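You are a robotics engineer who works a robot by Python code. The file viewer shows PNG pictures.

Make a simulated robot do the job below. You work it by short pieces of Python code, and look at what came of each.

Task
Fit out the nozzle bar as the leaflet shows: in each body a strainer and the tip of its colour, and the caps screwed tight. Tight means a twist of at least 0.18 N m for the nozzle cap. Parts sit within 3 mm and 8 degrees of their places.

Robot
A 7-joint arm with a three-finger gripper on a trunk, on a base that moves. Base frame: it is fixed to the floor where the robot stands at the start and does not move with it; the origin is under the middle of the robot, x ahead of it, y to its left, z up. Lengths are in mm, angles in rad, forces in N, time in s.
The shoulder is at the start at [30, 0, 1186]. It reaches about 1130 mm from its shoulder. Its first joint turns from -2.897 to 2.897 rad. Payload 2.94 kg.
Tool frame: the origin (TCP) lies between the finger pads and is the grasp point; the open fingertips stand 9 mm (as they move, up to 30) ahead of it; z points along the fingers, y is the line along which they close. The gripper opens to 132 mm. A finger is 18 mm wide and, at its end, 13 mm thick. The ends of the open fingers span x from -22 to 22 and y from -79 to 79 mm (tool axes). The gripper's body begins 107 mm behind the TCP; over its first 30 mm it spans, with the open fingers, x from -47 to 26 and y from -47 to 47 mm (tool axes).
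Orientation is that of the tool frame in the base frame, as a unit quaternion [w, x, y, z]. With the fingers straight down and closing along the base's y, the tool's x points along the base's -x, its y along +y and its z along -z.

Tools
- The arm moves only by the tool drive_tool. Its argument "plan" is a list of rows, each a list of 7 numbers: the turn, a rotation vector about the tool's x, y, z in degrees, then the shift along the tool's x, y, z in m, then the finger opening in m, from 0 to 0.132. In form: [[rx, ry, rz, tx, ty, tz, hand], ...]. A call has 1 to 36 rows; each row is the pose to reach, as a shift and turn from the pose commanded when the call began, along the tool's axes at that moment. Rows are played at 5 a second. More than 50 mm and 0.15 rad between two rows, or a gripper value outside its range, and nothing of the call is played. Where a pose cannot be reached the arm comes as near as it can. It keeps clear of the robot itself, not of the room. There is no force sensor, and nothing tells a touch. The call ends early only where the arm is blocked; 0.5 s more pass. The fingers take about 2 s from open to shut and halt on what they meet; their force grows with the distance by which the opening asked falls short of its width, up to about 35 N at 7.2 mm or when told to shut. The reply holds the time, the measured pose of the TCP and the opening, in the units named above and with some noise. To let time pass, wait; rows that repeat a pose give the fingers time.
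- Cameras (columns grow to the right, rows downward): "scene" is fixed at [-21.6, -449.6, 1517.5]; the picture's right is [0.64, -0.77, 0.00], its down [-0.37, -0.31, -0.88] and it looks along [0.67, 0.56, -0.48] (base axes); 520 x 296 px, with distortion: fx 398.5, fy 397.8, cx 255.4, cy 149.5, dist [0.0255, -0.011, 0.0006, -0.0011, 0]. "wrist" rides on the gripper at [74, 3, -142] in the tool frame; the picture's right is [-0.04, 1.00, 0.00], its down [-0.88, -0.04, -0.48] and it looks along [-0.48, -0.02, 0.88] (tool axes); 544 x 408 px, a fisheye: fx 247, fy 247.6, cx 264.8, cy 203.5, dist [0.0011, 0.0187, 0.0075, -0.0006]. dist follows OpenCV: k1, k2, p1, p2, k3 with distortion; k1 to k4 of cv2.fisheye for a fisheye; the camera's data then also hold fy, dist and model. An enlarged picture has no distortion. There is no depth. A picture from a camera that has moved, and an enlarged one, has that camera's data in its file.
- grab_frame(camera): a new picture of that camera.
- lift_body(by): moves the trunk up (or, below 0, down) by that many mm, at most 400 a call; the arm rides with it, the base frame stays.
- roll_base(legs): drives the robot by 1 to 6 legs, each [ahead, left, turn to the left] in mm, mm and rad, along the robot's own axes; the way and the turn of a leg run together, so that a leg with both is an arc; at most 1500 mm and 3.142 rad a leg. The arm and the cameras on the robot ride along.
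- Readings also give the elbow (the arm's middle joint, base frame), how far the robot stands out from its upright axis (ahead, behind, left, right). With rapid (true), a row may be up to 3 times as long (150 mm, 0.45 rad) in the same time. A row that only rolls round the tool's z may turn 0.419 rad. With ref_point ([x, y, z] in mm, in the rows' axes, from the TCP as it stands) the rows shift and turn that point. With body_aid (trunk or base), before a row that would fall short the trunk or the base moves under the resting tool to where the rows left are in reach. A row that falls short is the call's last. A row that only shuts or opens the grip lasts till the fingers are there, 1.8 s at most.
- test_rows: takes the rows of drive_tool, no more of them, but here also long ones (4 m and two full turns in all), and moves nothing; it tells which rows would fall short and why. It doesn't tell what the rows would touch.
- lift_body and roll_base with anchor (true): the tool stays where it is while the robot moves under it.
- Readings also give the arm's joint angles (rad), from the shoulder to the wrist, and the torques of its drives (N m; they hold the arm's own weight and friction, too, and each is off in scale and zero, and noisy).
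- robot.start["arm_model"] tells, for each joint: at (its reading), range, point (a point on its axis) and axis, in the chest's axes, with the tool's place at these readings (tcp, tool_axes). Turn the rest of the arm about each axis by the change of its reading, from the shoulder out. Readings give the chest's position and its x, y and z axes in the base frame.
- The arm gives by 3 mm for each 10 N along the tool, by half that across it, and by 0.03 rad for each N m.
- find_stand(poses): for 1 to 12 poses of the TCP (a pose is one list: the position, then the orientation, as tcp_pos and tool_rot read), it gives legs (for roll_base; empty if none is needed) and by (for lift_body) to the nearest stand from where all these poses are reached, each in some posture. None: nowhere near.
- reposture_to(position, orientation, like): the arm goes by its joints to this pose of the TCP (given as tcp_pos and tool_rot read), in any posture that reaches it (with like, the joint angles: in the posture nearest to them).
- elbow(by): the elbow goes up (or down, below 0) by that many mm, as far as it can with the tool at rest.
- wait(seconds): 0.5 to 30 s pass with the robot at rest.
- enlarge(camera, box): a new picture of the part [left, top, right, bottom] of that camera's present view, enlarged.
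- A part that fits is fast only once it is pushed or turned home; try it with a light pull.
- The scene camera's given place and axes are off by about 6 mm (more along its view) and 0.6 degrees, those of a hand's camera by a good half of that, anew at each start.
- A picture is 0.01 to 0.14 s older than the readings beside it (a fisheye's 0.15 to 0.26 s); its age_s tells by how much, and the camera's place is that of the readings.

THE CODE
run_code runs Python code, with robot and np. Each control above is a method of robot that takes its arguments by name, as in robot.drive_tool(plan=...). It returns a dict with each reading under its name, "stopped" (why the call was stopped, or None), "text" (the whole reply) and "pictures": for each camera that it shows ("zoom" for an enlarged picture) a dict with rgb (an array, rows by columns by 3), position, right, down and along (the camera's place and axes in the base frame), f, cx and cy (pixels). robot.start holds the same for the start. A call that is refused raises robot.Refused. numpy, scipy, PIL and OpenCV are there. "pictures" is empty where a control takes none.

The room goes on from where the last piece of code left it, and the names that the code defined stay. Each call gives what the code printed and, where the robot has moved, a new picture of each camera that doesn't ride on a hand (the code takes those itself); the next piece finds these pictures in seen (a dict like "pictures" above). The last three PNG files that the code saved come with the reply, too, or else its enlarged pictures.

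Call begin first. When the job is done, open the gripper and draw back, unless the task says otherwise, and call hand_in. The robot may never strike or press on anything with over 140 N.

Request:
begin()

```text
The code runs in /workdir/runs/start0.
clock: 0.0
tcp_pos: [406.4, -284.0, 1217.3]
tool_rot: [0.0, 0.0, 1.0, 0.0]
finger_gap: 131.9
joint angles: [0.651, -0.045, 0.239, 1.803, 0.002, 1.143, -0.651]
joint torques: [-0.36, -20.76, -21.56, -16.13, 0.17, 0.16, 0.0]
elbow: [90.0, -46.0, 1617.8]
trunk travel left (down, up): [-250.0, 290.0]
robot x, y, heading: [1.6, 0.4, 0.002]
stands out: [468.0, 270.0, 291.0, 372.0]
chest position: [2.9, -1.4, 1185.6]
chest axes: [[1.0, 0.0, -0.0027], [0.0, 1.0, 0.0007], [0.0027, -0.0007, 1.0]]
at 0 s; pictures: scene
```

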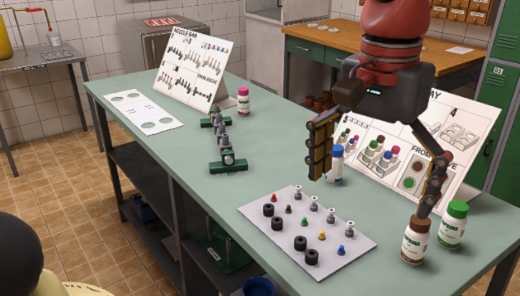

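```python
from PIL import Image
import json
def save(p,name,scale=1):
    im=Image.fromarray(np.asarray(p['rgb']).astype('uint8'))
    if scale!=1: im=im.resize((int(im.width*scale),int(im.height*scale)),Image.LANCZOS)
    im.save(name)
print({k:(v if k!='pictures' else None) for k,v in robot.start.items()})
r=robot.enlarge(camera='scene',box=[145,20,245,120]); save(r['pictures']['zoom'],'a.png')
print({k:v for k,v in r['pictures']['zoom'].items() if k!='rgb'}, r['pictures']['zoom']['rgb'].shape)
r=robot.enlarge(camera='scene',box=[230,175,385,290]); save(r['pictures']['zoom'],'b.png')
r=robot.grab_frame(camera='wrist'); save(r['pictures']['wrist'],'c.png',2)
print({k:v for k,v in r['pictures']['wrist'].items() if k!='rgb'})
```

```text
{'stopped': None, 'text': 'clock: 0.0\ntcp_pos: [406.4, -284.0, 1217.3]\ntool_rot: [0.0, 0.0, 1.0, 0.0]\nfinger_gap: 131.9\njoint angles: [0.651, -0.045, 0.239, 1.803, 0.002, 1.143, -0.651]\njoint torques: [-0.36, -20.76, -21.56, -16.13, 0.17, 0.16, 0.0]\nelbow: [90.0, -46.0, 1617.8]\ntrunk travel left (down, up): [-250.0, 290.0]\nrobot x, y, heading: [1.6, 0.4, 0.002]\nstands out: [468.0, 270.0, 291.0, 372.0]\nchest position: [2.9, -1.4, 1185.6]\nchest axes: [[1.0, 0.0, -0.0027], [0.0, 1.0, 0.0007], [0.0027, -0.0007, 1.0]]', 'clock': 0.0, 'tcp_pos': [406.4, -284.0, 1217.3], 'tool_rot': [0.0, 0.0, 1.0, 0.0], 'finger_gap': 131.9, 'joint angles': [0.651, -0.045, 0.239, 1.803, 0.002, 1.143, -0.651], 'joint torques': [-0.36, -20.76, -21.56, -16.13, 0.17, 0.16, 0.0], 'elbow': [90.0, -46.0, 1617.8], 'trunk travel left (down, up)': [-250.0, 290.0], 'robot x, y, heading': [1.6, 0.4, 0.002], 'stands out': [468.0, 270.0, 291.0, 372.0], 'chest position': [2.9, -1.4, 1185.6], 'chest axes': [[1.0, 0.0, -0.0027], [0.0, 1.0, 0.0007], [0.0027, -0.0007,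 1.0]], 'pictures': None, 'arm_model': {'at': [0.65031, -0.04468, 0.23946, 1.8031, 0.00105, 1.14232, -0.65083], 'range': [[-2.86234, 2.86234], [-1.46608, 2.05949], [-0.45379, 1.65806], [0.03491, 2.56563], [-2.86234, 2.86234], [-2.00713, 2.00713], [-3.00197, 3.00197]], 'point': [[27.2, 0.7, -176.9], [26.7, 0.8, 1.1], [18.2, 7.1, 224.5], [84.5, -43.7, 436.0], [193.9, -126.9, 419.5], [397.6, -281.7, 303.9], [397.9, -281.8, 233.9]], 'axis': [[0.0027, -0.0007, -1.0], [0.6055, 0.7959, 0.0011], [0.6055, 0.7959, 0.0011], [0.6055, 0.7959, 0.0011], [0.7255, -0.5514, -0.4118], [0.6058, 0.7956, 0.002], [0.0044, -0.0008, -1.0]], 'slides': [False, False, False, False, False, False, False], 'tcp': [398.8, -281.9, 35.9], 'tool_axes': [[-1.0, 0.0, -0.0044], [0.0, 1.0, -0.0008], [0.0044, -0.0008, -1.0]]}}
{'position': array([ -21.6, -449.6, 1517.5]), 'right': array([ 0.6437, -0.7653,  0.    ]), 'down': array([-0.3679, -0.3095, -0.8768]), 'along': array([ 0.671 ,  0.5644, -0.4808]), 'f': 1177.5, 'cx': 437.8, 'cy': 382.4, 'age_s': 0.122} (295, 520, 3)
{'position': array([ 331.7, -281.8, 1359. ]), 'right': array([0.0428, 0.9991, 0.    ]), 'down': array([ 0.8791, -0.0376,  0.4751]), 'along': array([ 0.4747, -0.0203, -0.8799]), 'f': 247.0, 'cx': 264.8, 'cy': 203.5, 'fy': 247.6, 'dist': array([ 0.0011,  0.0187,  0.0075, -0.0006]), 'model': 'fisheye', 'age_s': 0.197}
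at 0 s; pictures: a.png, b.png, c.png
```

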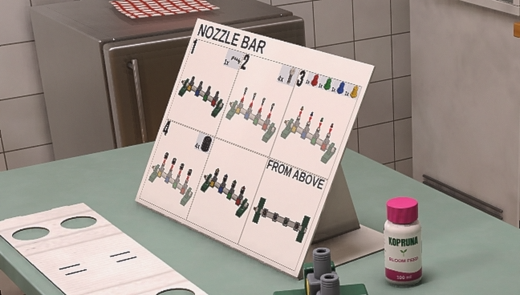

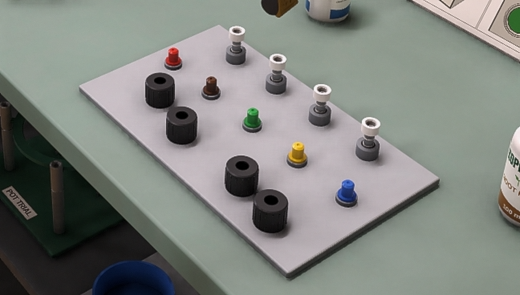

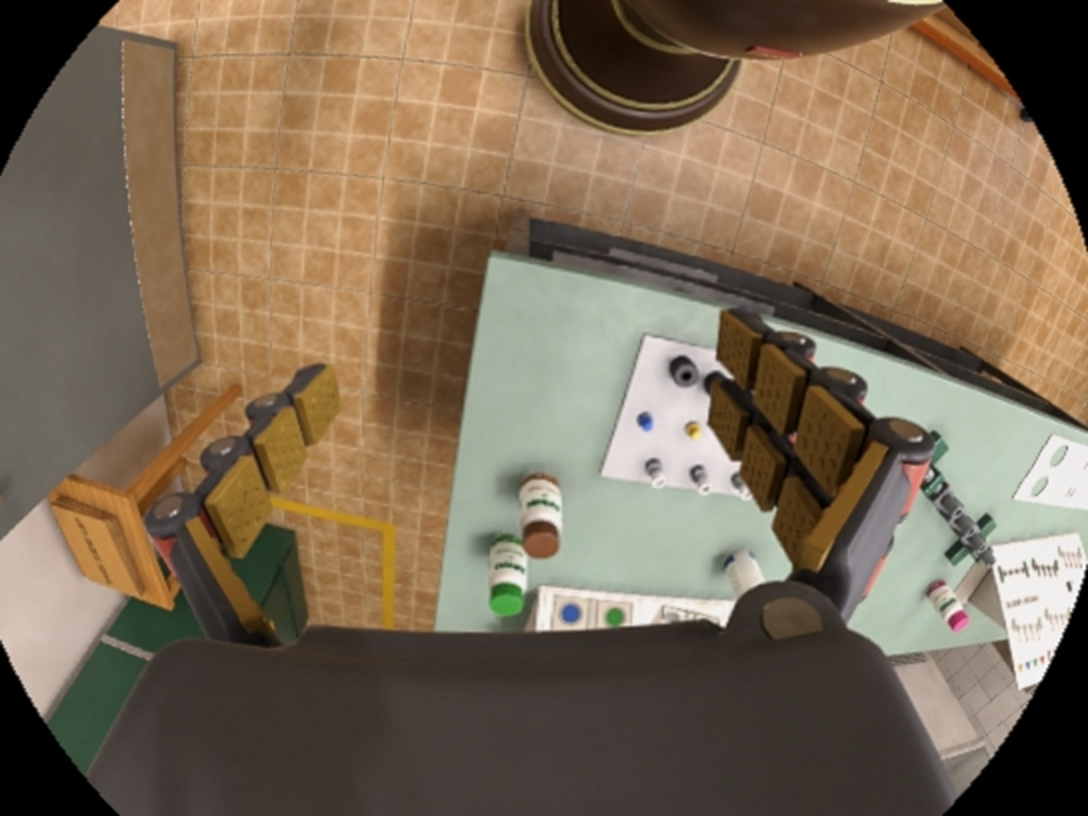

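```python
r=robot.enlarge(camera='scene',box=[160,25,236,75]); save(r['pictures']['zoom'],'a.png',2)
r=robot.enlarge(camera='scene',box=[150,60,226,115]); save(r['pictures']['zoom'],'b.png',2)
r=robot.enlarge(camera='scene',box=[185,100,265,180]); save(r['pictures']['zoom'],'c.png',2)
```

```text
at 0 s; pictures: a.png, b.png, c.png
```

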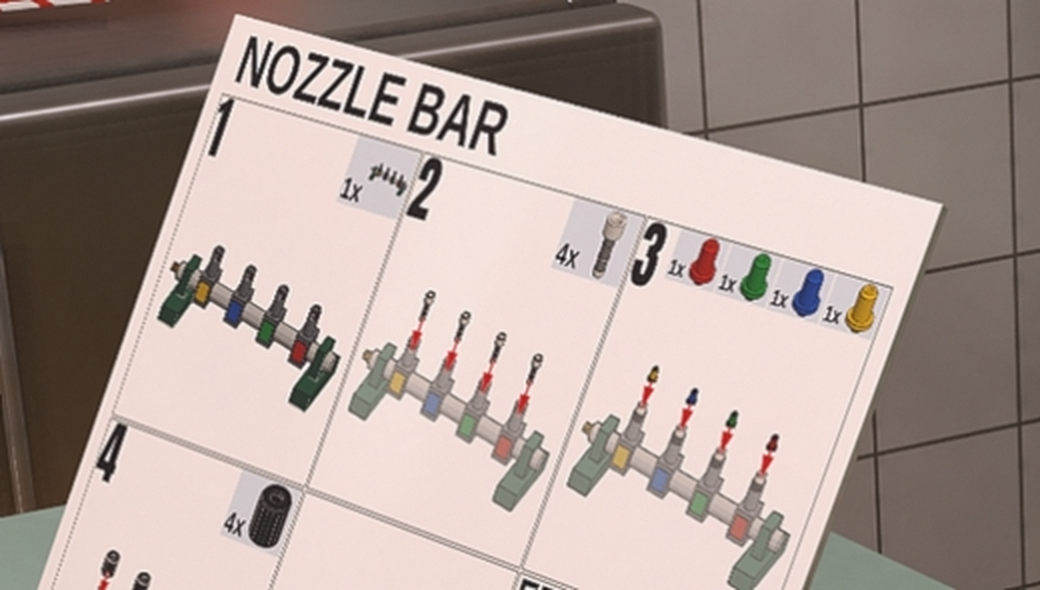

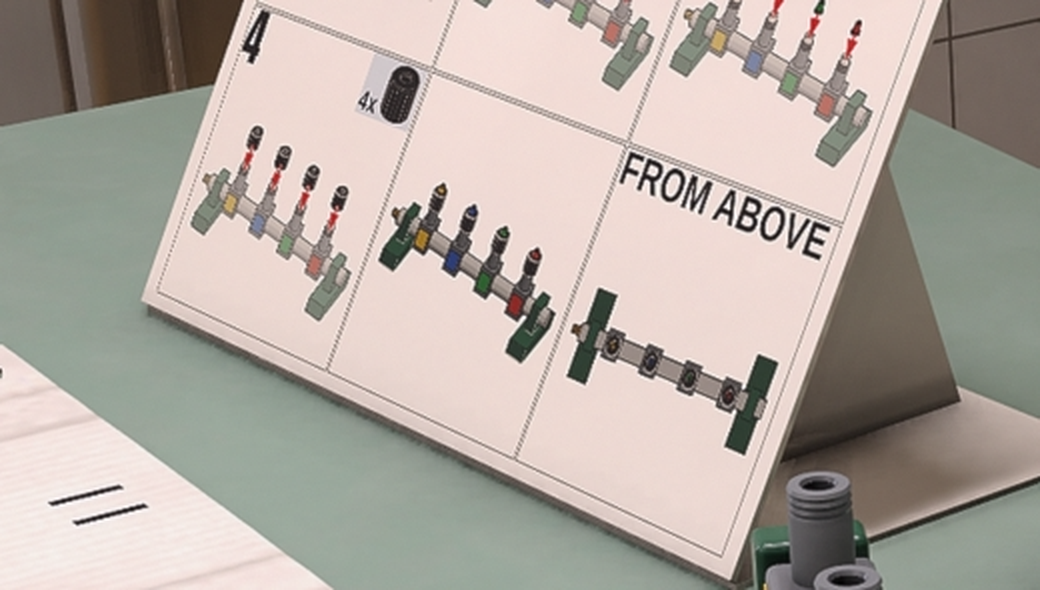

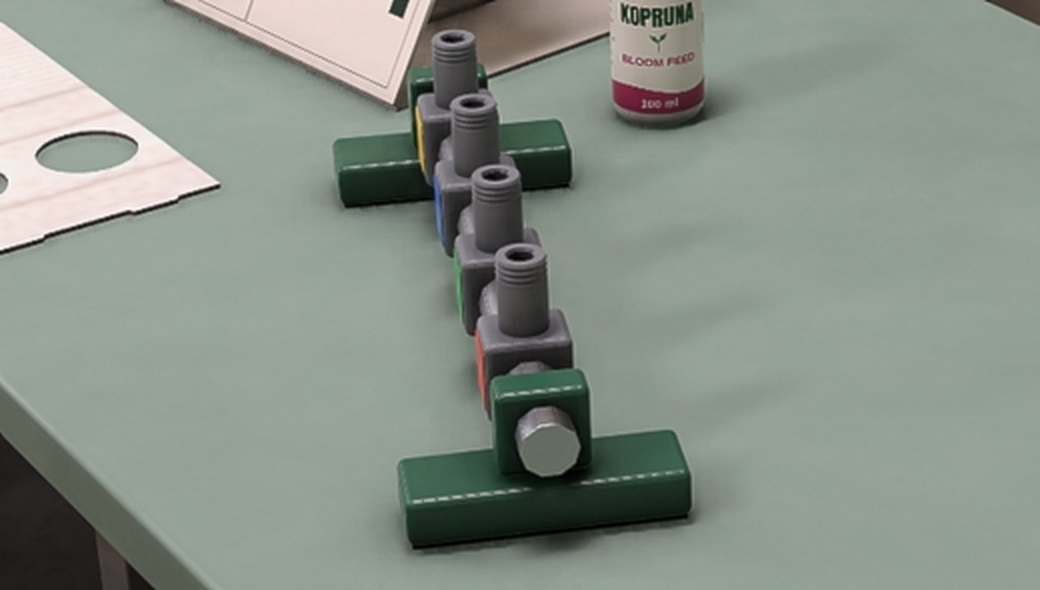

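```python
import cv2
from scipy.spatial.transform import Rotation as Rot
np.set_printoptions(precision=4,suppress=True)
def camR(p): return np.array([p['right'],p['down'],p['along']],float).T
def ray(p,u,v):
    f=p['f']; fy=p.get('fy',f)
    K=np.array([[f,0,p['cx']],[0,fy,p['cy']],[0,0,1.]])
    pt=np.array([[[u,v]]],float)
    if p.get('model')=='fisheye': n=cv2.fisheye.undistortPoints(pt,K,np.array(p['dist'],float))[0,0]
    elif 'dist' in p: n=cv2.undistortPoints(pt,K,np.array(p['dist'],float))[0,0]
    else: n=np.array([(u-p['cx'])/f,(v-p['cy'])/fy])
    d=camR(p)@np.array([n[0],n[1],1.]); return np.array(p['position'],float),d/np.linalg.norm(d)
def proj(p,X):
    X=np.atleast_2d(np.array(X,float)); c=(X-np.array(p['position']))@camR(p)
    f=p['f']; fy=p.get('fy',f)
    K=np.array([[f,0,p['cx']],[0,fy,p['cy']],[0,0,1.]])
    if p.get('model')=='fisheye': return cv2.fisheye.projectPoints(c[None],np.zeros(3),np.zeros(3),K,np.array(p['dist'],float))[0][0]
    return cv2.projectPoints(c,np.zeros(3),np.zeros(3),K,np.array(p.get('dist',np.zeros(5)),float))[0][:,0]
def onz(p,u,v,z):
    o,d=ray(p,u,v); return o+d*(z-o[2])/d[2]
def tri(rays):
    A=np.zeros((3,3));b=np.zeros(3)
    for o,d in rays:
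        M=np.eye(3)-np.outer(d,d);A+=M;b+=M@o
    X=np.linalg.solve(A,b)
    return X,[float(np.linalg.norm(np.cross(X-o,d))) for o,d in rays]
S0=robot.grab_frame(camera='scene')['pictures']['scene']
print({k:v for k,v in S0.items() if k!='rgb'})
W0=robot.grab_frame(camera='wrist')['pictures']['wrist']
print(tri([ray(S0,341.5,249),ray(W0,322.5,210.5)]))
print(tri([ray(S0,322,235),ray(W0,347,215)]))
print(tri([ray(S0,312,253),ray(W0,343,187.5)]))
print(tri([ray(S0,377,245),ray(W0,300.5,237.5)]))
r=robot.enlarge(camera='scene',box=[255,178,335,224]); save(r['pictures']['zoom'],'a.png',2)
r=robot.enlarge(camera='scene',box=[285,205,365,270]); save(r['pictures']['zoom'],'b.png',2)
r=robot.enlarge(camera='scene',box=[185,30,230,60]); save(r['pictures']['zoom'],'c.png',2)
```

```text
{'position': array([ -21.6, -449.6, 1517.5]), 'right': array([ 0.6437, -0.7653,  0.    ]), 'down': array([-0.3679, -0.3095, -0.8768]), 'along': array([ 0.671 ,  0.5644, -0.4808]), 'f': 398.5, 'cx': 255.4, 'cy': 149.5, 'fy': 397.8, 'dist': array([ 0.0255, -0.011 ,  0.0006, -0.0011,  0.    ]), 'model': 'radial', 'age_s': 0.122}
(array([ 590.5828, -173.4616,  920.5047]), [1.3442763836498215, 1.3442763836497784])
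(array([ 606.7612, -115.8167,  916.3869]), [1.0629453486674454, 1.0629453486674667])
(array([ 537.022 , -134.4056,  923.8947]), [0.5243692281750436, 0.5243692281751103])
(array([ 676.9118, -215.5968,  896.1346]), [3.115326969758279, 3.1153269697583497])
at 0 s; pictures: a.png, b.png, c.png
```

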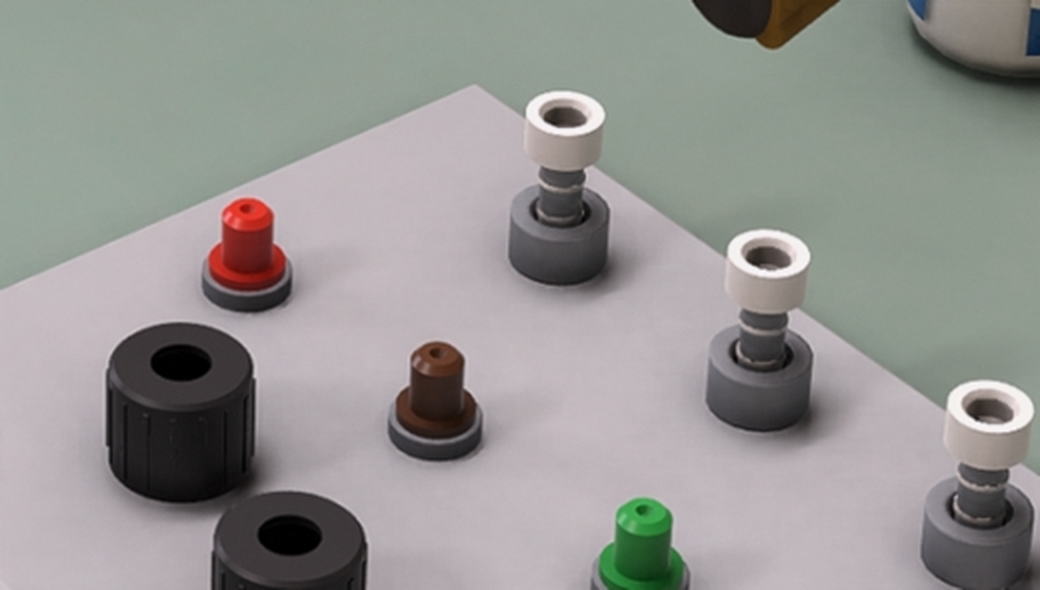

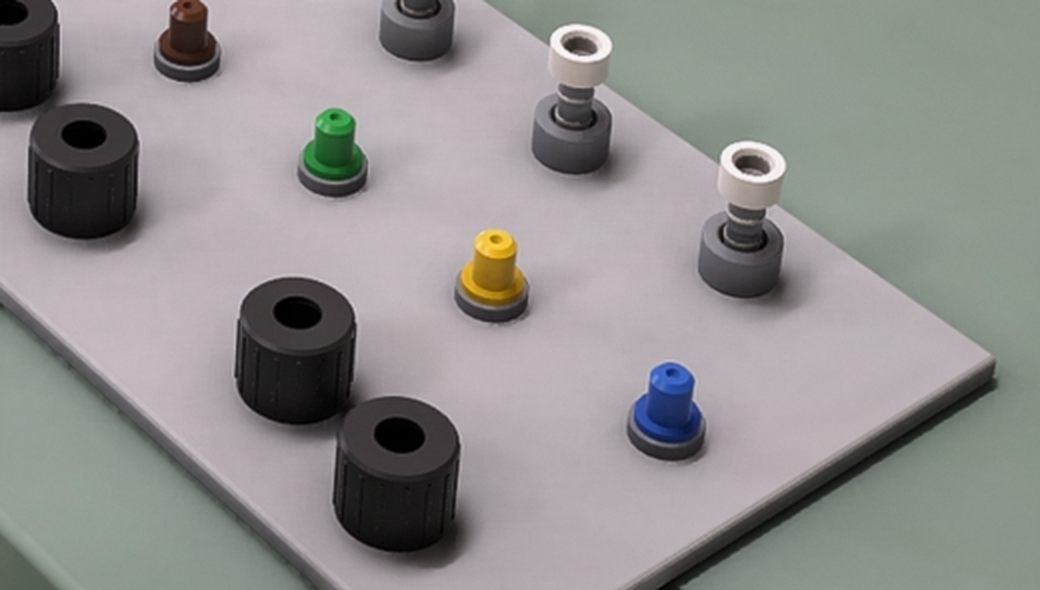

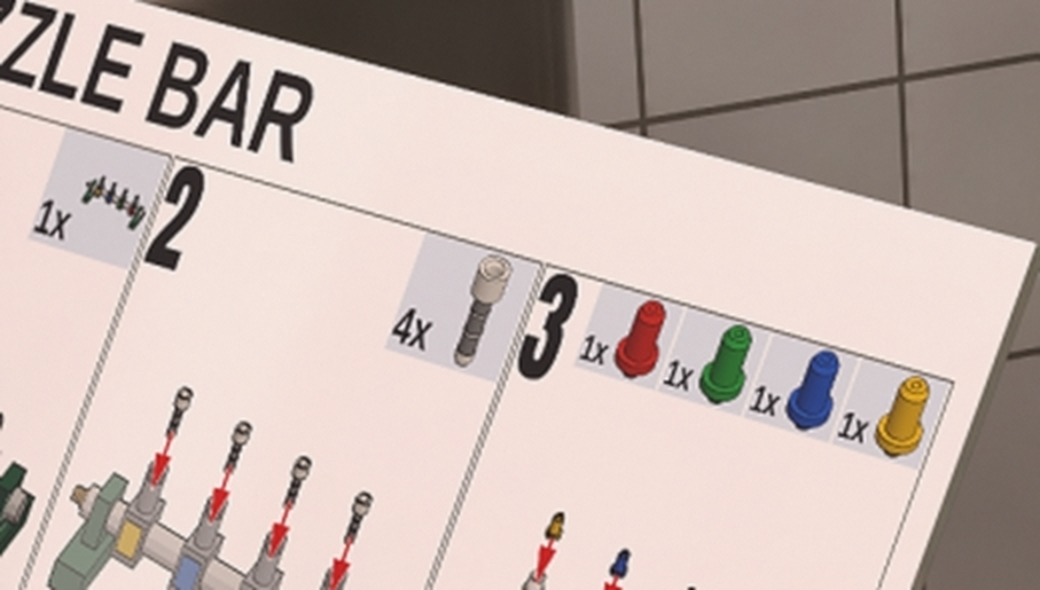

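```python
import time
for i in range(5):
    r=robot.wait(seconds=0.5); print(r['tcp_pos'],r['tool_rot'],r['finger_gap'],r['joint angles'],r['joint torques'])
r=robot.grab_frame(camera='wrist'); print(r['text']); print(r.keys())
r=robot.enlarge(camera='wrist',box=[440,200,520,300]); print(r['text']); z=r['pictures']['zoom']; print({k:v for k,v in z.items() if k!='rgb'},z['rgb'].shape); save(z,'a.png',2)
r=robot.enlarge(camera='scene',box=[290,60,480,250]); save(r['pictures']['zoom'],'b.png',2)
```

```text
[406.7, -284.2, 1217.4] [0.0, 0.0, 1.0, 0.001] 131.9 [0.649, -0.044, 0.239, 1.801, 0.0, 1.145, -0.651] [-0.05, -21.1, -21.46, -15.62, 0.28, 0.09, -0.02]
[406.3, -284.1, 1217.2] [0.0, 0.0, 1.0, 0.001] 131.9 [0.651, -0.044, 0.239, 1.803, 0.002, 1.143, -0.651] [-0.29, -20.56, -22.04, -16.05, 0.18, 0.13, -0.01]
[406.2, -284.1, 1217.2] [0.0, 0.0, 1.0, 0.001] 131.9 [0.651, -0.044, 0.239, 1.803, 0.002, 1.143, -0.651] [-0.12, -21.2, -21.57, -16.14, 0.19, 0.13, -0.03]
[406.2, -284.1, 1217.2] [0.0, 0.0, 1.0, 0.001] 131.9 [0.651, -0.044, 0.239, 1.803, 0.002, 1.143, -0.651] [-0.49, -20.76, -21.7, -15.99, 0.28, 0.12, -0.04]
[406.2, -284.1, 1217.2] [0.0, 0.0, 1.0, 0.001] 131.9 [0.651, -0.044, 0.239, 1.803, 0.002, 1.143, -0.651] [-0.38, -20.89, -21.71, -15.95, 0.22, 0.14, -0.07]
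taken
dict_keys(['stopped', 'text', 'taken', 'pictures'])
2.61 times; it has an f, cx and cy of its own
{'position': array([ 331.7, -282. , 1359. ]), 'right': array([0.0428, 0.9991, 0.0007]), 'down': array([ 0.8796, -0.038 ,  0.4742]), 'along': array([ 0.4738, -0.0197, -0.8804]), 'f': 644.5, 'cx': -548.5, 'cy': 72.7, 'age_s': 0.173} (544, 544, 3)
at 3 s; pictures: scene, a.png, b.png
```

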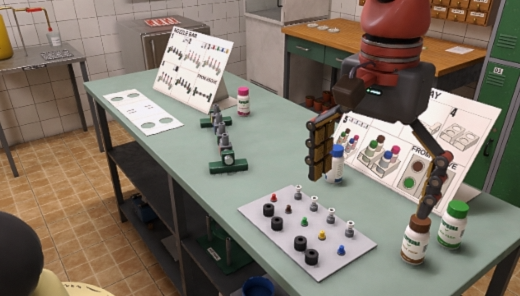

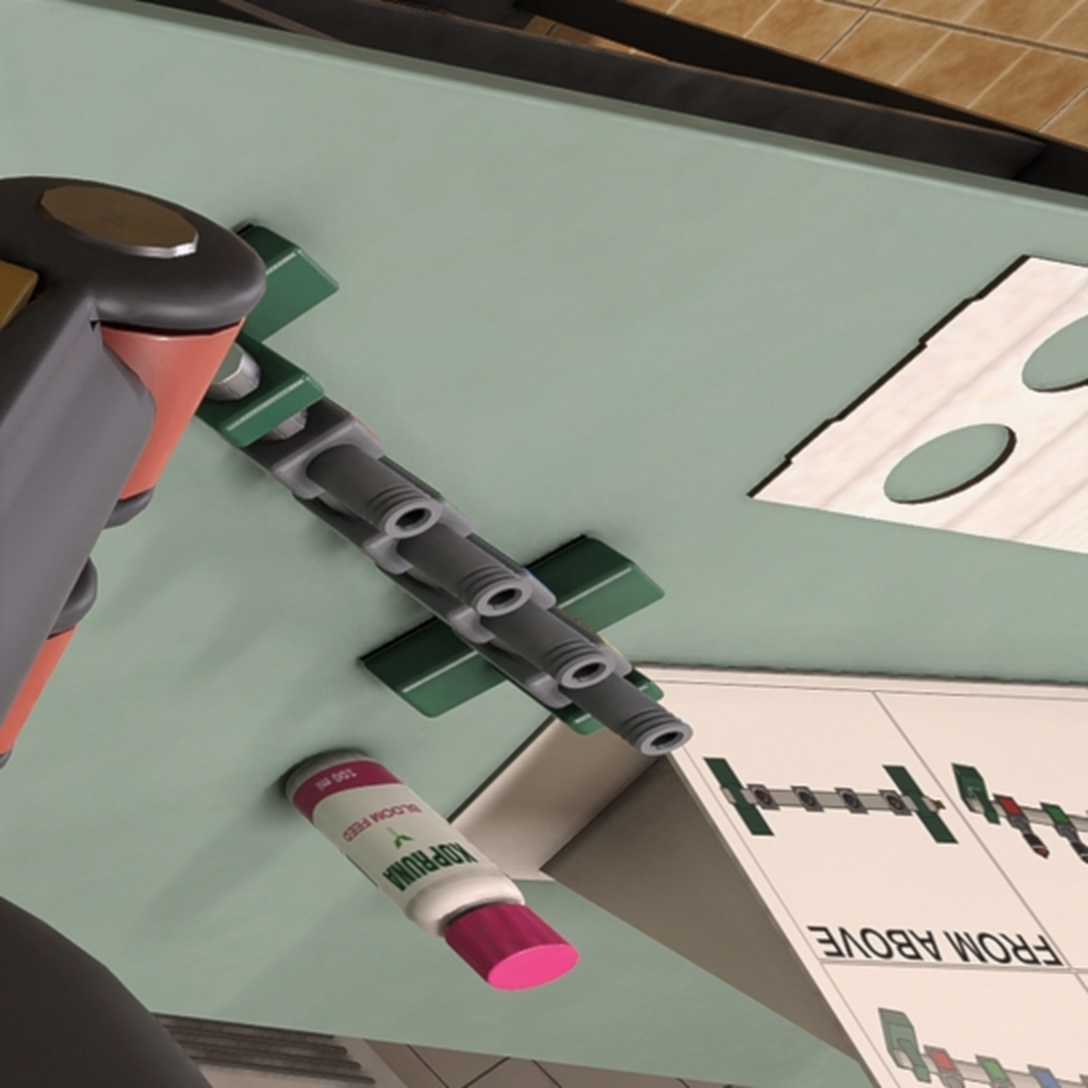

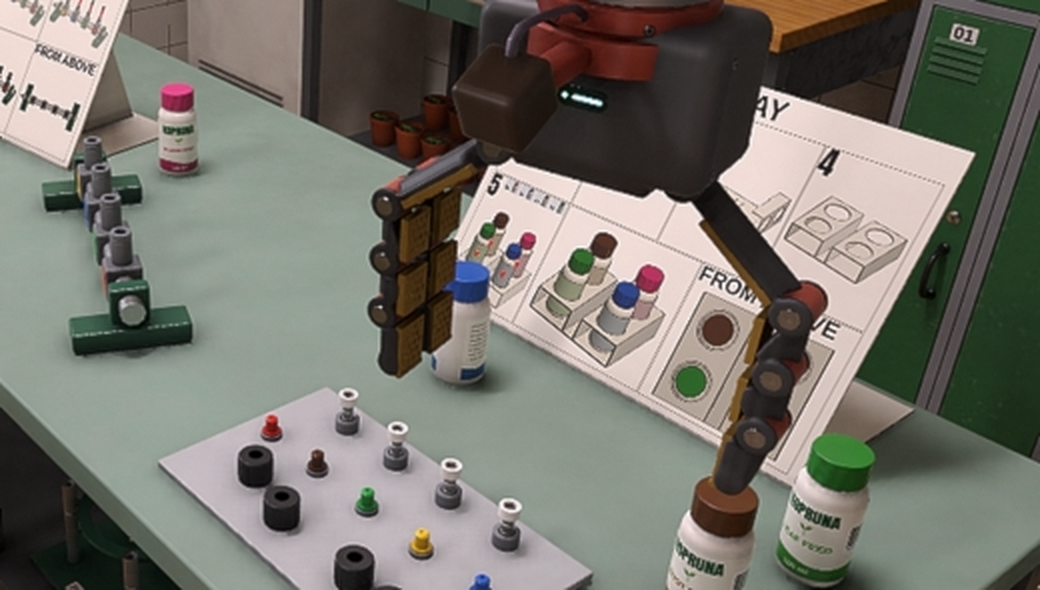

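```python
zs=robot.enlarge(camera='scene',box=[185,100,265,180])['pictures']['zoom']
sp=[(521,255),(496,176),(474,103),(454,38)]
wp=[(411,516),(501,595),(584,668),(664,736)]
B0=[]
for a,b in zip(sp,wp):
    X,e=tri([ray(zs,a[0]/2-.25,a[1]/2-.25),ray(z,b[0]/2-.25,b[1]/2-.25)]); B0.append(X); print(X,e)
B0=np.array(B0); print(np.linalg.norm(np.diff(B0,axis=0),axis=1))
print('sheet corner',tri([ray(zs,219/2,184/2),ray(z,750/2,496/2)]))
print('pink', onz(S0,243,113,895),'blue',onz(S0,333,178,895),'brown',onz(S0,412,257,895),'green',onz(S0,449,242,895))
print('leaflet1',onz(S0,153,88,895),onz(S0,208,115,895),'leaflet2',onz(S0,447,218,895))
print('table',onz(S0,84,83,895),onz(S0,200,202,895),onz(S0,300,293,895),onz(W0,246,126,895),onz(W0,400,160,895))
def qR(q): return Rot.from_quat([q[1],q[2],q[3],q[0]]).as_matrix()
def Rq(R):
    q=Rot.from_matrix(R).as_quat(); return [float(q[3]),float(q[0]),float(q[1]),float(q[2])]
RD=qR([0,0,1,0])
def Rz(deg): return Rot.from_euler('z',deg,degrees=True).as_matrix()
print(robot.find_stand(poses=[list(B0[3])+Rq(RD),list(B0[3]+[0,0,120])+Rq(RD),[590,-173,930]+Rq(RD)])['text'])
```

```text
[720.9569 289.5684 990.5254] [4.21602181306019, 4.216021813060511]
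[768.182  349.9403 989.6568] [4.563689696438647, 4.563689696438769]
[814.5637 409.0328 990.03  ] [5.287297577498613, 5.287297577498708]
[858.9604 466.2739 991.5184] [5.503173941356728, 5.50317394135709]
[76.6533 75.1221 72.4557]
sheet corner (array([812.3165, 587.8783, 897.9836]), [4.281676133328769, 4.281676133328419])
pink [1043.0561  509.1125  895.    ] blue [860.1946   0.8233 895.    ] brown [ 694.2989 -291.7859  895.    ] green [ 795.6319 -337.624   895.    ]
leaflet1 [ 992.3351 1006.3962  895.    ] [941.6649 599.4455 895.    ] leaflet2 [ 882.3635 -306.4536  895.    ]
table [ 827.8332 1303.1038  895.    ] [534.9745 207.864  895.    ] [ 456.0359 -161.9973  895.    ] [ 415.3217 -320.7863  895.    ] [487.7886   4.7949 895.    ]
legs: [[225.0, 225.0, 0.0]]
by: 0.0
at 3 s; pictures: scene, 022_zoom.png
```

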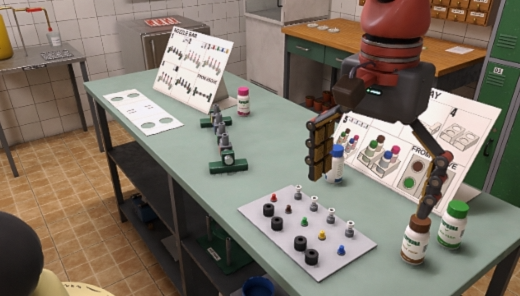

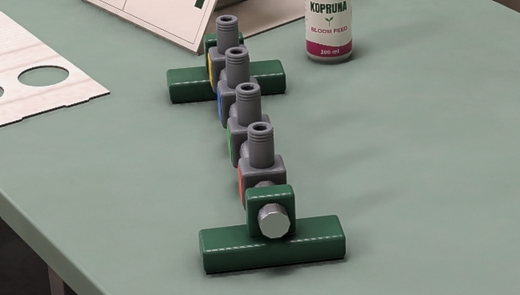

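```python
for uv in [(460,10),(510,45),(265,110),(400,143),(420,160),(265,25),(370,30),(320,65)]:
    print(uv,onz(W0,*uv,0))
r=robot.enlarge(camera='wrist',box=[300,0,544,200]); save(r['pictures']['zoom'],'a.png',2)
print(r['text'])
r=robot.enlarge(camera='scene',box=[0,120,300,296]); save(r['pictures']['zoom'],'b.png',2)
print(proj(S0,[[190,300,0],[190,590,0],[460,300,0],[400,500,0]]))
```

```text
(460, 10) [-218.9795  931.6159    0.    ]
(510, 45) [-104.7736 1435.1491    0.    ]
(265, 110) [ 492.3075 -287.5826    0.    ]
(400, 143) [677.4801 538.9978   0.    ]
(420, 160) [785.3992 717.2425   0.    ]
(265, 25) [  26.441 -267.712    0.   ]
(370, 30) [ 27.2082 300.2666   0.    ]
(320, 65) [247.2241  14.1981   0.    ]
1.03 times; it has an f, cx and cy of its own
[[118.4748 467.84  ]
 [ 72.5614 406.9464]
 [183.3145 400.4138]
 [136.8706 378.317 ]]
at 3 s; pictures: a.png, b.png
```

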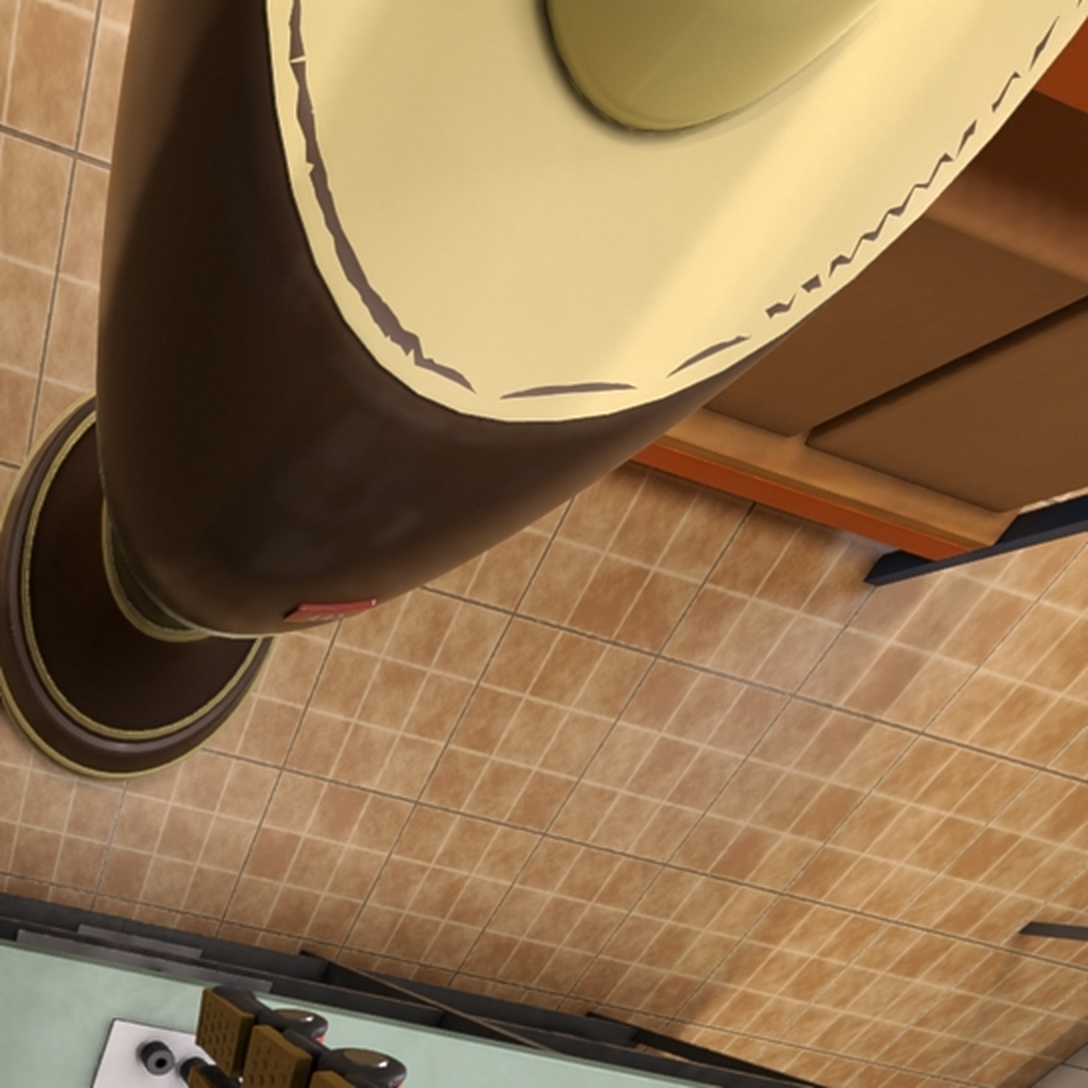

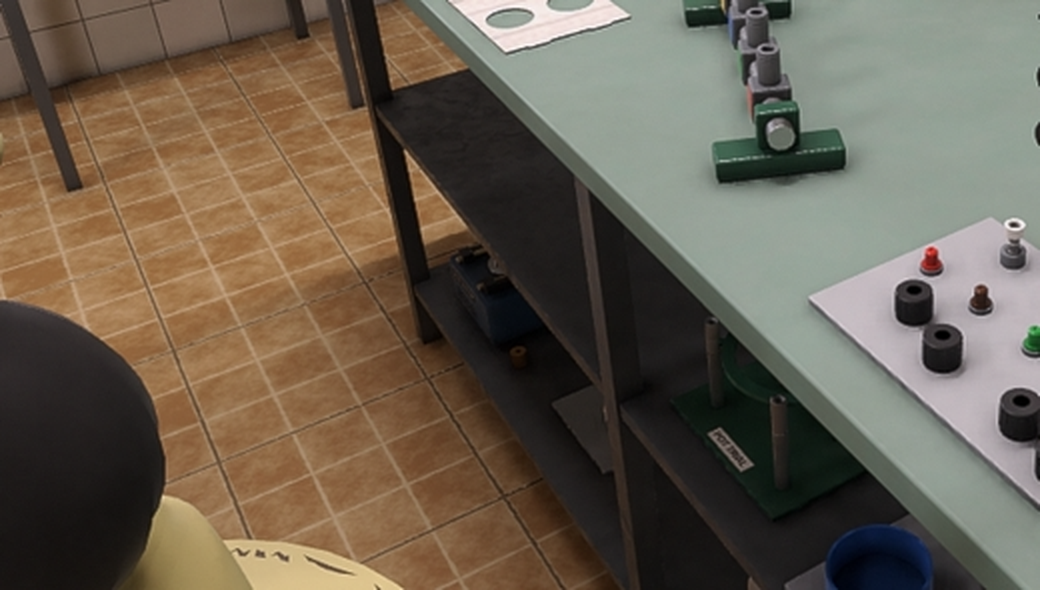

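```python
r=robot.roll_base(legs=[[190,320,0]]); print(r['text'])
w=robot.grab_frame(camera='wrist')['pictures']['wrist']; save(w,'a.png',2)
print({k:v for k,v in w.items() if k!='rgb'})
```

```text
clock: 5.0
tcp_pos: [590.5, 25.0, 1217.3]
tool_rot: [0.0, 0.006, 1.0, 0.001]
finger_gap: 131.9
joint angles: [0.651, -0.047, 0.239, 1.805, 0.0, 1.143, -0.651]
joint torques: [-0.77, -20.47, -21.89, -16.64, 0.21, 0.25, 0.01]
elbow: [276.2, 271.7, 1621.8]
trunk travel left (down, up): [-250.0, 290.0]
robot x, y, heading: [188.0, 316.1, -0.012]
stands out: [466.0, 295.0, 289.0, 373.0]
chest position: [194.0, 312.2, 1185.4]
chest axes: [[0.9999, -0.012, -0.0023], [0.012, 0.9999, 0.0017], [0.0023, -0.0017, 1.0]]
{'position': array([ 516.9,   28.7, 1359.9]), 'right': array([0.0553, 0.9985, 0.0028]), 'down': array([ 0.8795, -0.0501,  0.4734]), 'along': array([ 0.4728, -0.0238, -0.8809]), 'f': 247.0, 'cx': 264.8, 'cy': 203.5, 'fy': 247.6, 'dist': array([ 0.0011,  0.0187,  0.0075, -0.0006]), 'model': 'fisheye', 'age_s': 0.182}
at 5 s; pictures: scene, a.png
```

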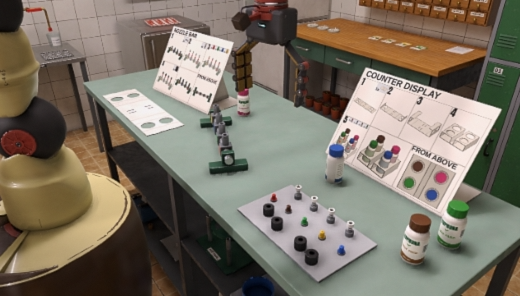

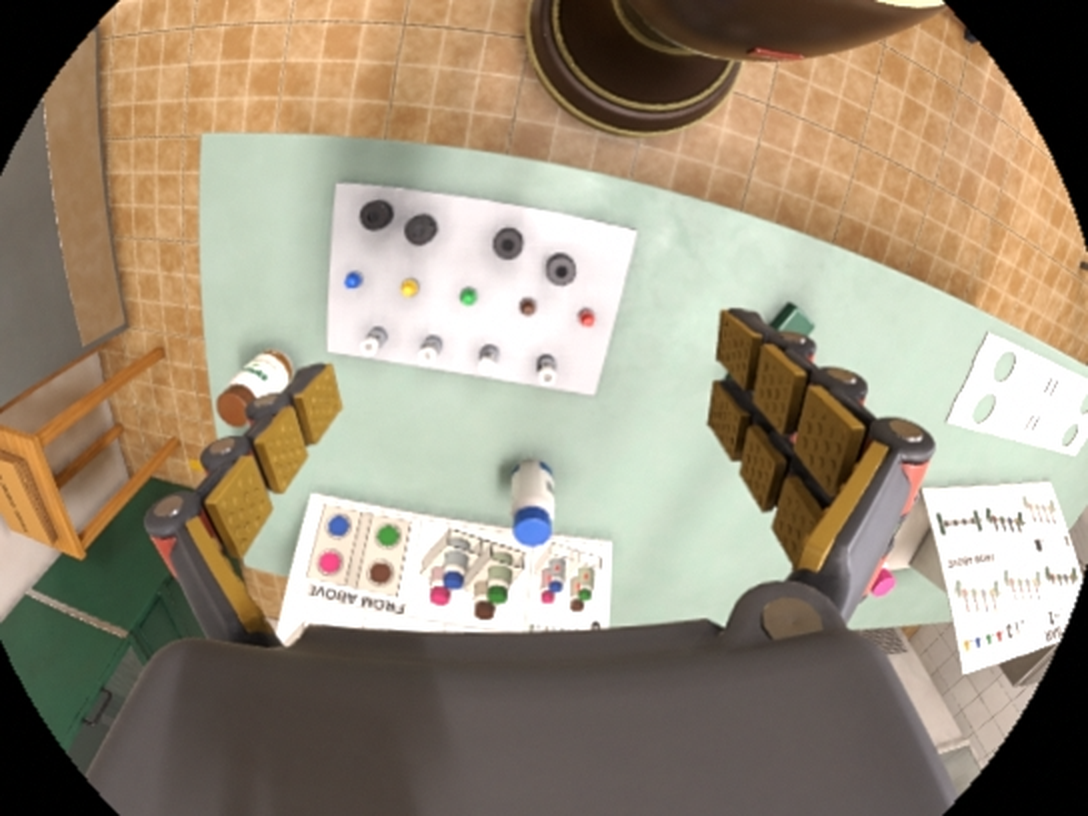

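```python
class St: pass
st=St()
r=robot.wait(seconds=0.5)
st.P=np.array(r['tcp_pos']); st.R=qR(r['tool_rot']); st.g=132.; st.last=r
LOG=[]
def rows_for(wps,step=40.,astep=0.13,P0=None,R0=None,g0=None):
    # wps: list of (P,R,g[,step]) absolute; returns absolute rows
    P=st.P if P0 is None else P0; R=st.R if R0 is None else R0; g=st.g if g0 is None else g0
    out=[]
    for wp in wps:
        P1,R1,g1=wp[:3]; s=wp[3] if len(wp)>3 else step
        P1=P if P1 is None else np.array(P1,float); R1=R if R1 is None else R1; g1=g if g1 is None else g1
        rv=Rot.from_matrix(R.T@R1).as_rotvec()
        n=max(1,int(np.ceil(max(np.linalg.norm(P1-P)/s,np.linalg.norm(rv)/astep))))
        for i in range(1,n+1):
            out.append((P+(P1-P)*i/n,R@Rot.from_rotvec(rv*i/n).as_matrix(),g1))
        P,R,g=P1,R1,g1
    return out
def rel(rows):
    return [[float(x) for x in np.degrees(Rot.from_matrix(st.R.T@R).as_rotvec())]+[float(x) for x in st.R.T@(P-st.P)/1000]+[float(g)/1000] for P,R,g in rows]
def play(rows,verbose=True):
    for i in range(0,len(rows),36):
        ch=rows[i:i+36]
        r=robot.drive_tool(plan=rel(ch)); st.last=r
        if r['stopped']:
            print('STOPPED',r['stopped']); print(r['text'])
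            st.P=np.array(r['tcp_pos']); st.R=qR(r['tool_rot']); raise RuntimeError('stopped')
        st.P,st.R,st.g=ch[-1]
    if verbose: rep(r)
    return r
def rep(r):
    e=np.array(r['tcp_pos'])-st.P; er=np.degrees(Rot.from_matrix(qR(r['tool_rot'])@st.R.T).as_rotvec())
    print('tcp',r['tcp_pos'],'err',np.round(e,1),'rot err',np.round(er,2),'gap',r['finger_gap'],'q',np.round(r['joint angles'],2).tolist(),'tau',r['joint torques'])
def go(P=None,R=None,g=None,step=40.,astep=0.13,verbose=True):
    return play(rows_for([(P,R,g)],step,astep),verbose)
def grip(g,verbose=True):
    return play([(st.P,st.R,g)]*2,verbose)
def RY(yaw): return Rz(yaw)@RD
def wz(box): return robot.enlarge(camera='wrist',box=[int(round(b)) for b in box])['pictures']['zoom']
def sz(box): return robot.enlarge(camera='scene',box=[int(round(b)) for b in box])['pictures']['zoom']
def wf(): return robot.grab_frame(camera='wrist')['pictures']['wrist']
def szat(X,hw=43):
    u,v=proj(S0,X)[0]; return sz([u-hw,v-hw*296/520,u+hw,v+hw*296/520])
r=go([600,0,1100],RY(0),132); print(r['text'])
r=grip(20); print(r['text'])
w=wf(); save(w,'a.png',2)
zz=szat(st.P,80); save(zz,'b.png',2); print(proj(zz,[st.P,st.P-[0,0,30]])*2)
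```

```text
tcp [596.6, -1.0, 1102.1] err [-3.4 -1.   2.1] rot err [-0.11 -0.   -0.23] gap 131.9 q [0.69, 0.05, 0.36, 1.84, 0.0, 0.89, -0.7] tau [-0.5, -23.56, -22.93, -14.76, 0.17, 0.19, 0.0]
clock: 7.4
tcp_pos: [596.6, -1.0, 1102.1]
tool_rot: [0.0, 0.002, 1.0, -0.001]
finger_gap: 131.9
joint angles: [0.688, 0.052, 0.356, 1.841, 0.0, 0.888, -0.695]
joint torques: [-0.5, -23.56, -22.93, -14.76, 0.17, 0.19, 0.0]
elbow: [328.5, 225.0, 1599.2]
joints allow a turn about the tool's z of: [3.665, -2.269]
trunk travel left (down, up): [-250.0, 290.0]
robot x, y, heading: [187.7, 315.8, -0.012]
stands out: [476.0, 294.0, 290.0, 399.0]
chest position: [195.0, 313.0, 1185.1]
chest axes: [[0.9999, -0.0121, -0.0031], [0.0121, 0.9999, 0.0011], [0.003, -0.0012, 1.0]]
tcp [596.4, -0.8, 1102.1] err [-3.6 -0.8  2.1] rot err [-0.23  0.   -0.23] gap 20.7 q [0.69, 0.05, 0.36, 1.84, -0.0, 0.89, -0.7] tau [-0.55, -24.26, -23.02, -14.04, 0.13, 0.08, -0.02]
clock: 10.0
tcp_pos: [596.4, -0.8, 1102.1]
tool_rot: [0.0, 0.002, 1.0, -0.002]
finger_gap: 20.7
joint angles: [0.686, 0.051, 0.356, 1.841, -0.002, 0.887, -0.695]
joint torques: [-0.55, -24.26, -23.02, -14.04, 0.13, 0.08, -0.02]
elbow: [328.5, 225.0, 1599.2]
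joints allow a turn about the tool's z of: [3.665, -2.269]
trunk travel left (down, up): [-250.0, 290.0]
robot x, y, heading: [187.7, 315.8, -0.012]
stands out: [475.0, 294.0, 290.0, 374.0]
chest position: [194.9, 313.1, 1185.1]
chest axes: [[0.9999, -0.0121, -0.003], [0.0121, 0.9999, 0.0011], [0.003, -0.0012, 1.0]]
[[520.0166 296.3455]
 [517.3139 373.0803]]
at 10 s; pictures: scene, a.png, b.png
```

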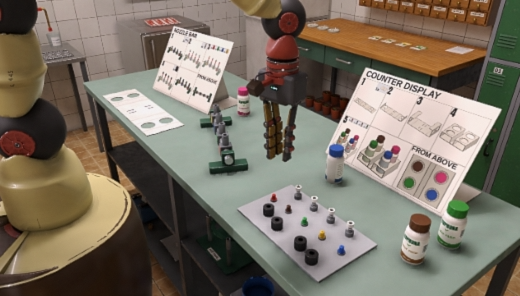

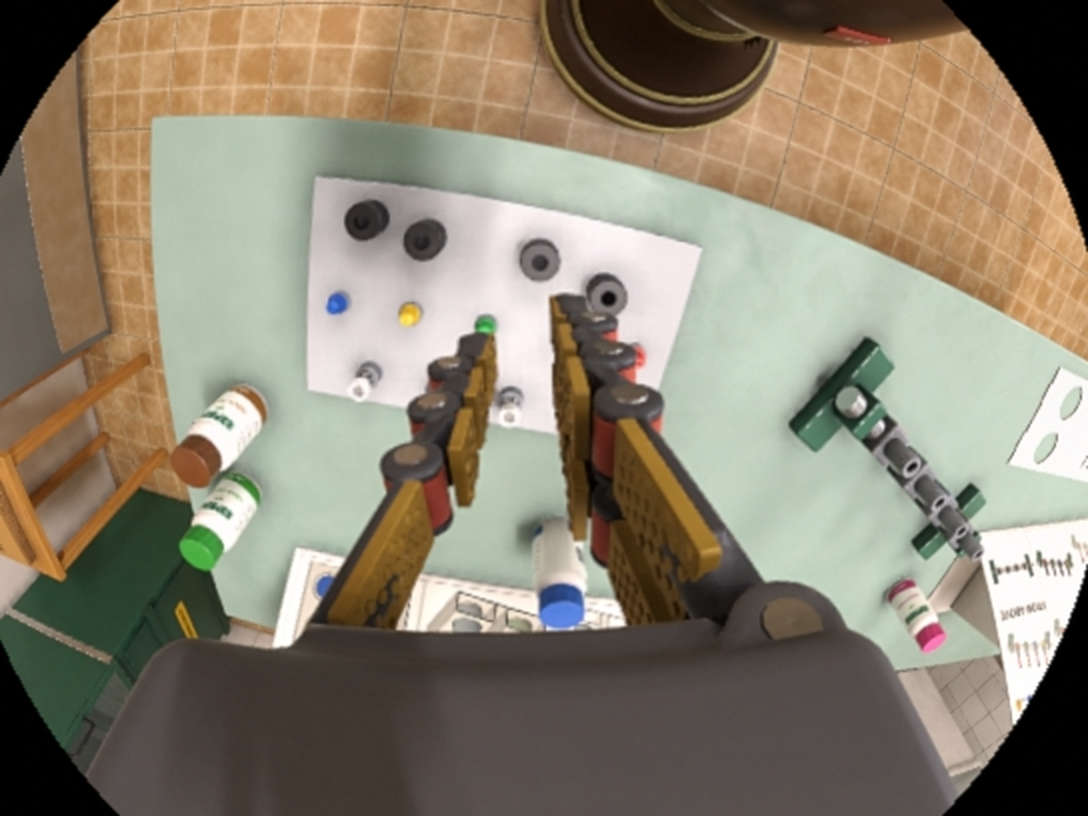

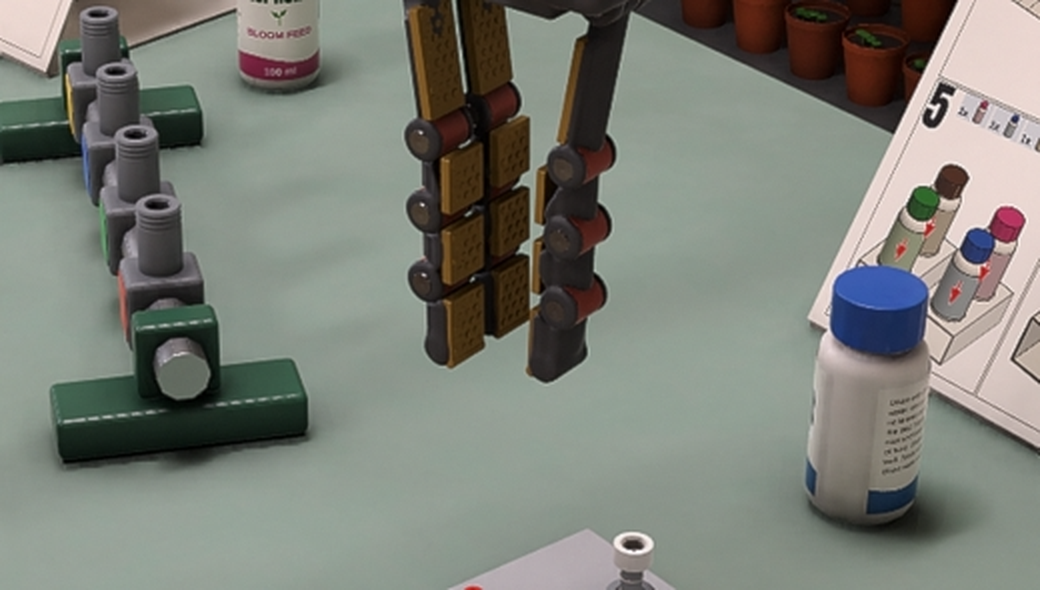

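```python
zs=sz([230,175,385,290])
# scene-zoom pixels / wrist pixels(x2)
pairs={'s0':((236,32),None),'s1':((277,59),(510,413)),'s2':((322,90),None),'s3':((371,123),(359,391)),
'red':((173,50),None),'brown':((210,78),None),'green':((252,110),(485,325)),'yellow':((298,144),(408,315)),'blue':((348,183),(334,304)),
'c0':((159,80),(608,298)),'c1':((181,113),(540,262)),'c2':((241,163),(423,241)),'c3':((270,197),(362,221))}
for k,(a,b) in pairs.items():
    if b: print(k,tri([ray(zs,*a),ray(w,b[0]/2-.25,b[1]/2-.25)]))
grip(132)
r=go([660,0,1020],RY(0))
w=wf(); save(w,'a.png',2)
zz=wz([219,120,309,210]); save(zz,'b.png',2); print(zz['f'],zz['rgb'].shape)
```

```text
s1 (array([706.6432, -25.9806, 918.9567]), [5.393456548974034, 5.393456548974042])
s3 (array([ 684.4079, -143.1059,  913.6157]), [4.602755965936082, 4.602755965936174])
green (array([640.9393, -41.1117, 903.8884]), [5.534156814654736, 5.53415681465488])
yellow (array([630.757 , -98.5405, 900.008 ]), [5.518581624896925, 5.518581624897047])
blue (array([ 617.7426, -157.6982,  896.8133]), [5.431011876587811, 5.431011876587855])
c0 (array([619.4656,  49.7592, 909.402 ]), [1.8102882708042711, 1.8102882708041337])
c1 (array([592.653 ,   2.7396, 909.0404]), [2.260043452257619, 2.2600434522576833])
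c2 (array([573.6304, -77.5419, 905.8551]), [2.9498000295539284, 2.949800029554036])
c3 (array([ 554.674 , -120.2041,  905.2498]), [2.9506194265570964, 2.9506194265570325])
tcp [596.0, 0.3, 1101.4] err [-4.   0.3  1.4] rot err [-0.23  0.   -0.23] gap 131.8 q [0.69, 0.05, 0.36, 1.84, -0.0, 0.89, -0.69] tau [-0.26, -24.74, -23.06, -13.72, 0.18, 0.16, -0.03]
tcp [660.4, -1.1, 1017.0] err [ 0.4 -1.1 -3. ] rot err [-0.23 -0.   -0.23] gap 131.8 q [0.61, 0.23, 0.41, 1.73, -0.0, 0.76, -0.62] tau [-0.39, -30.62, -24.47, -12.48, 0.25, 0.1, -0.06]
1420.6 (544, 544, 3)
at 14 s; pictures: scene, a.png, b.png
```

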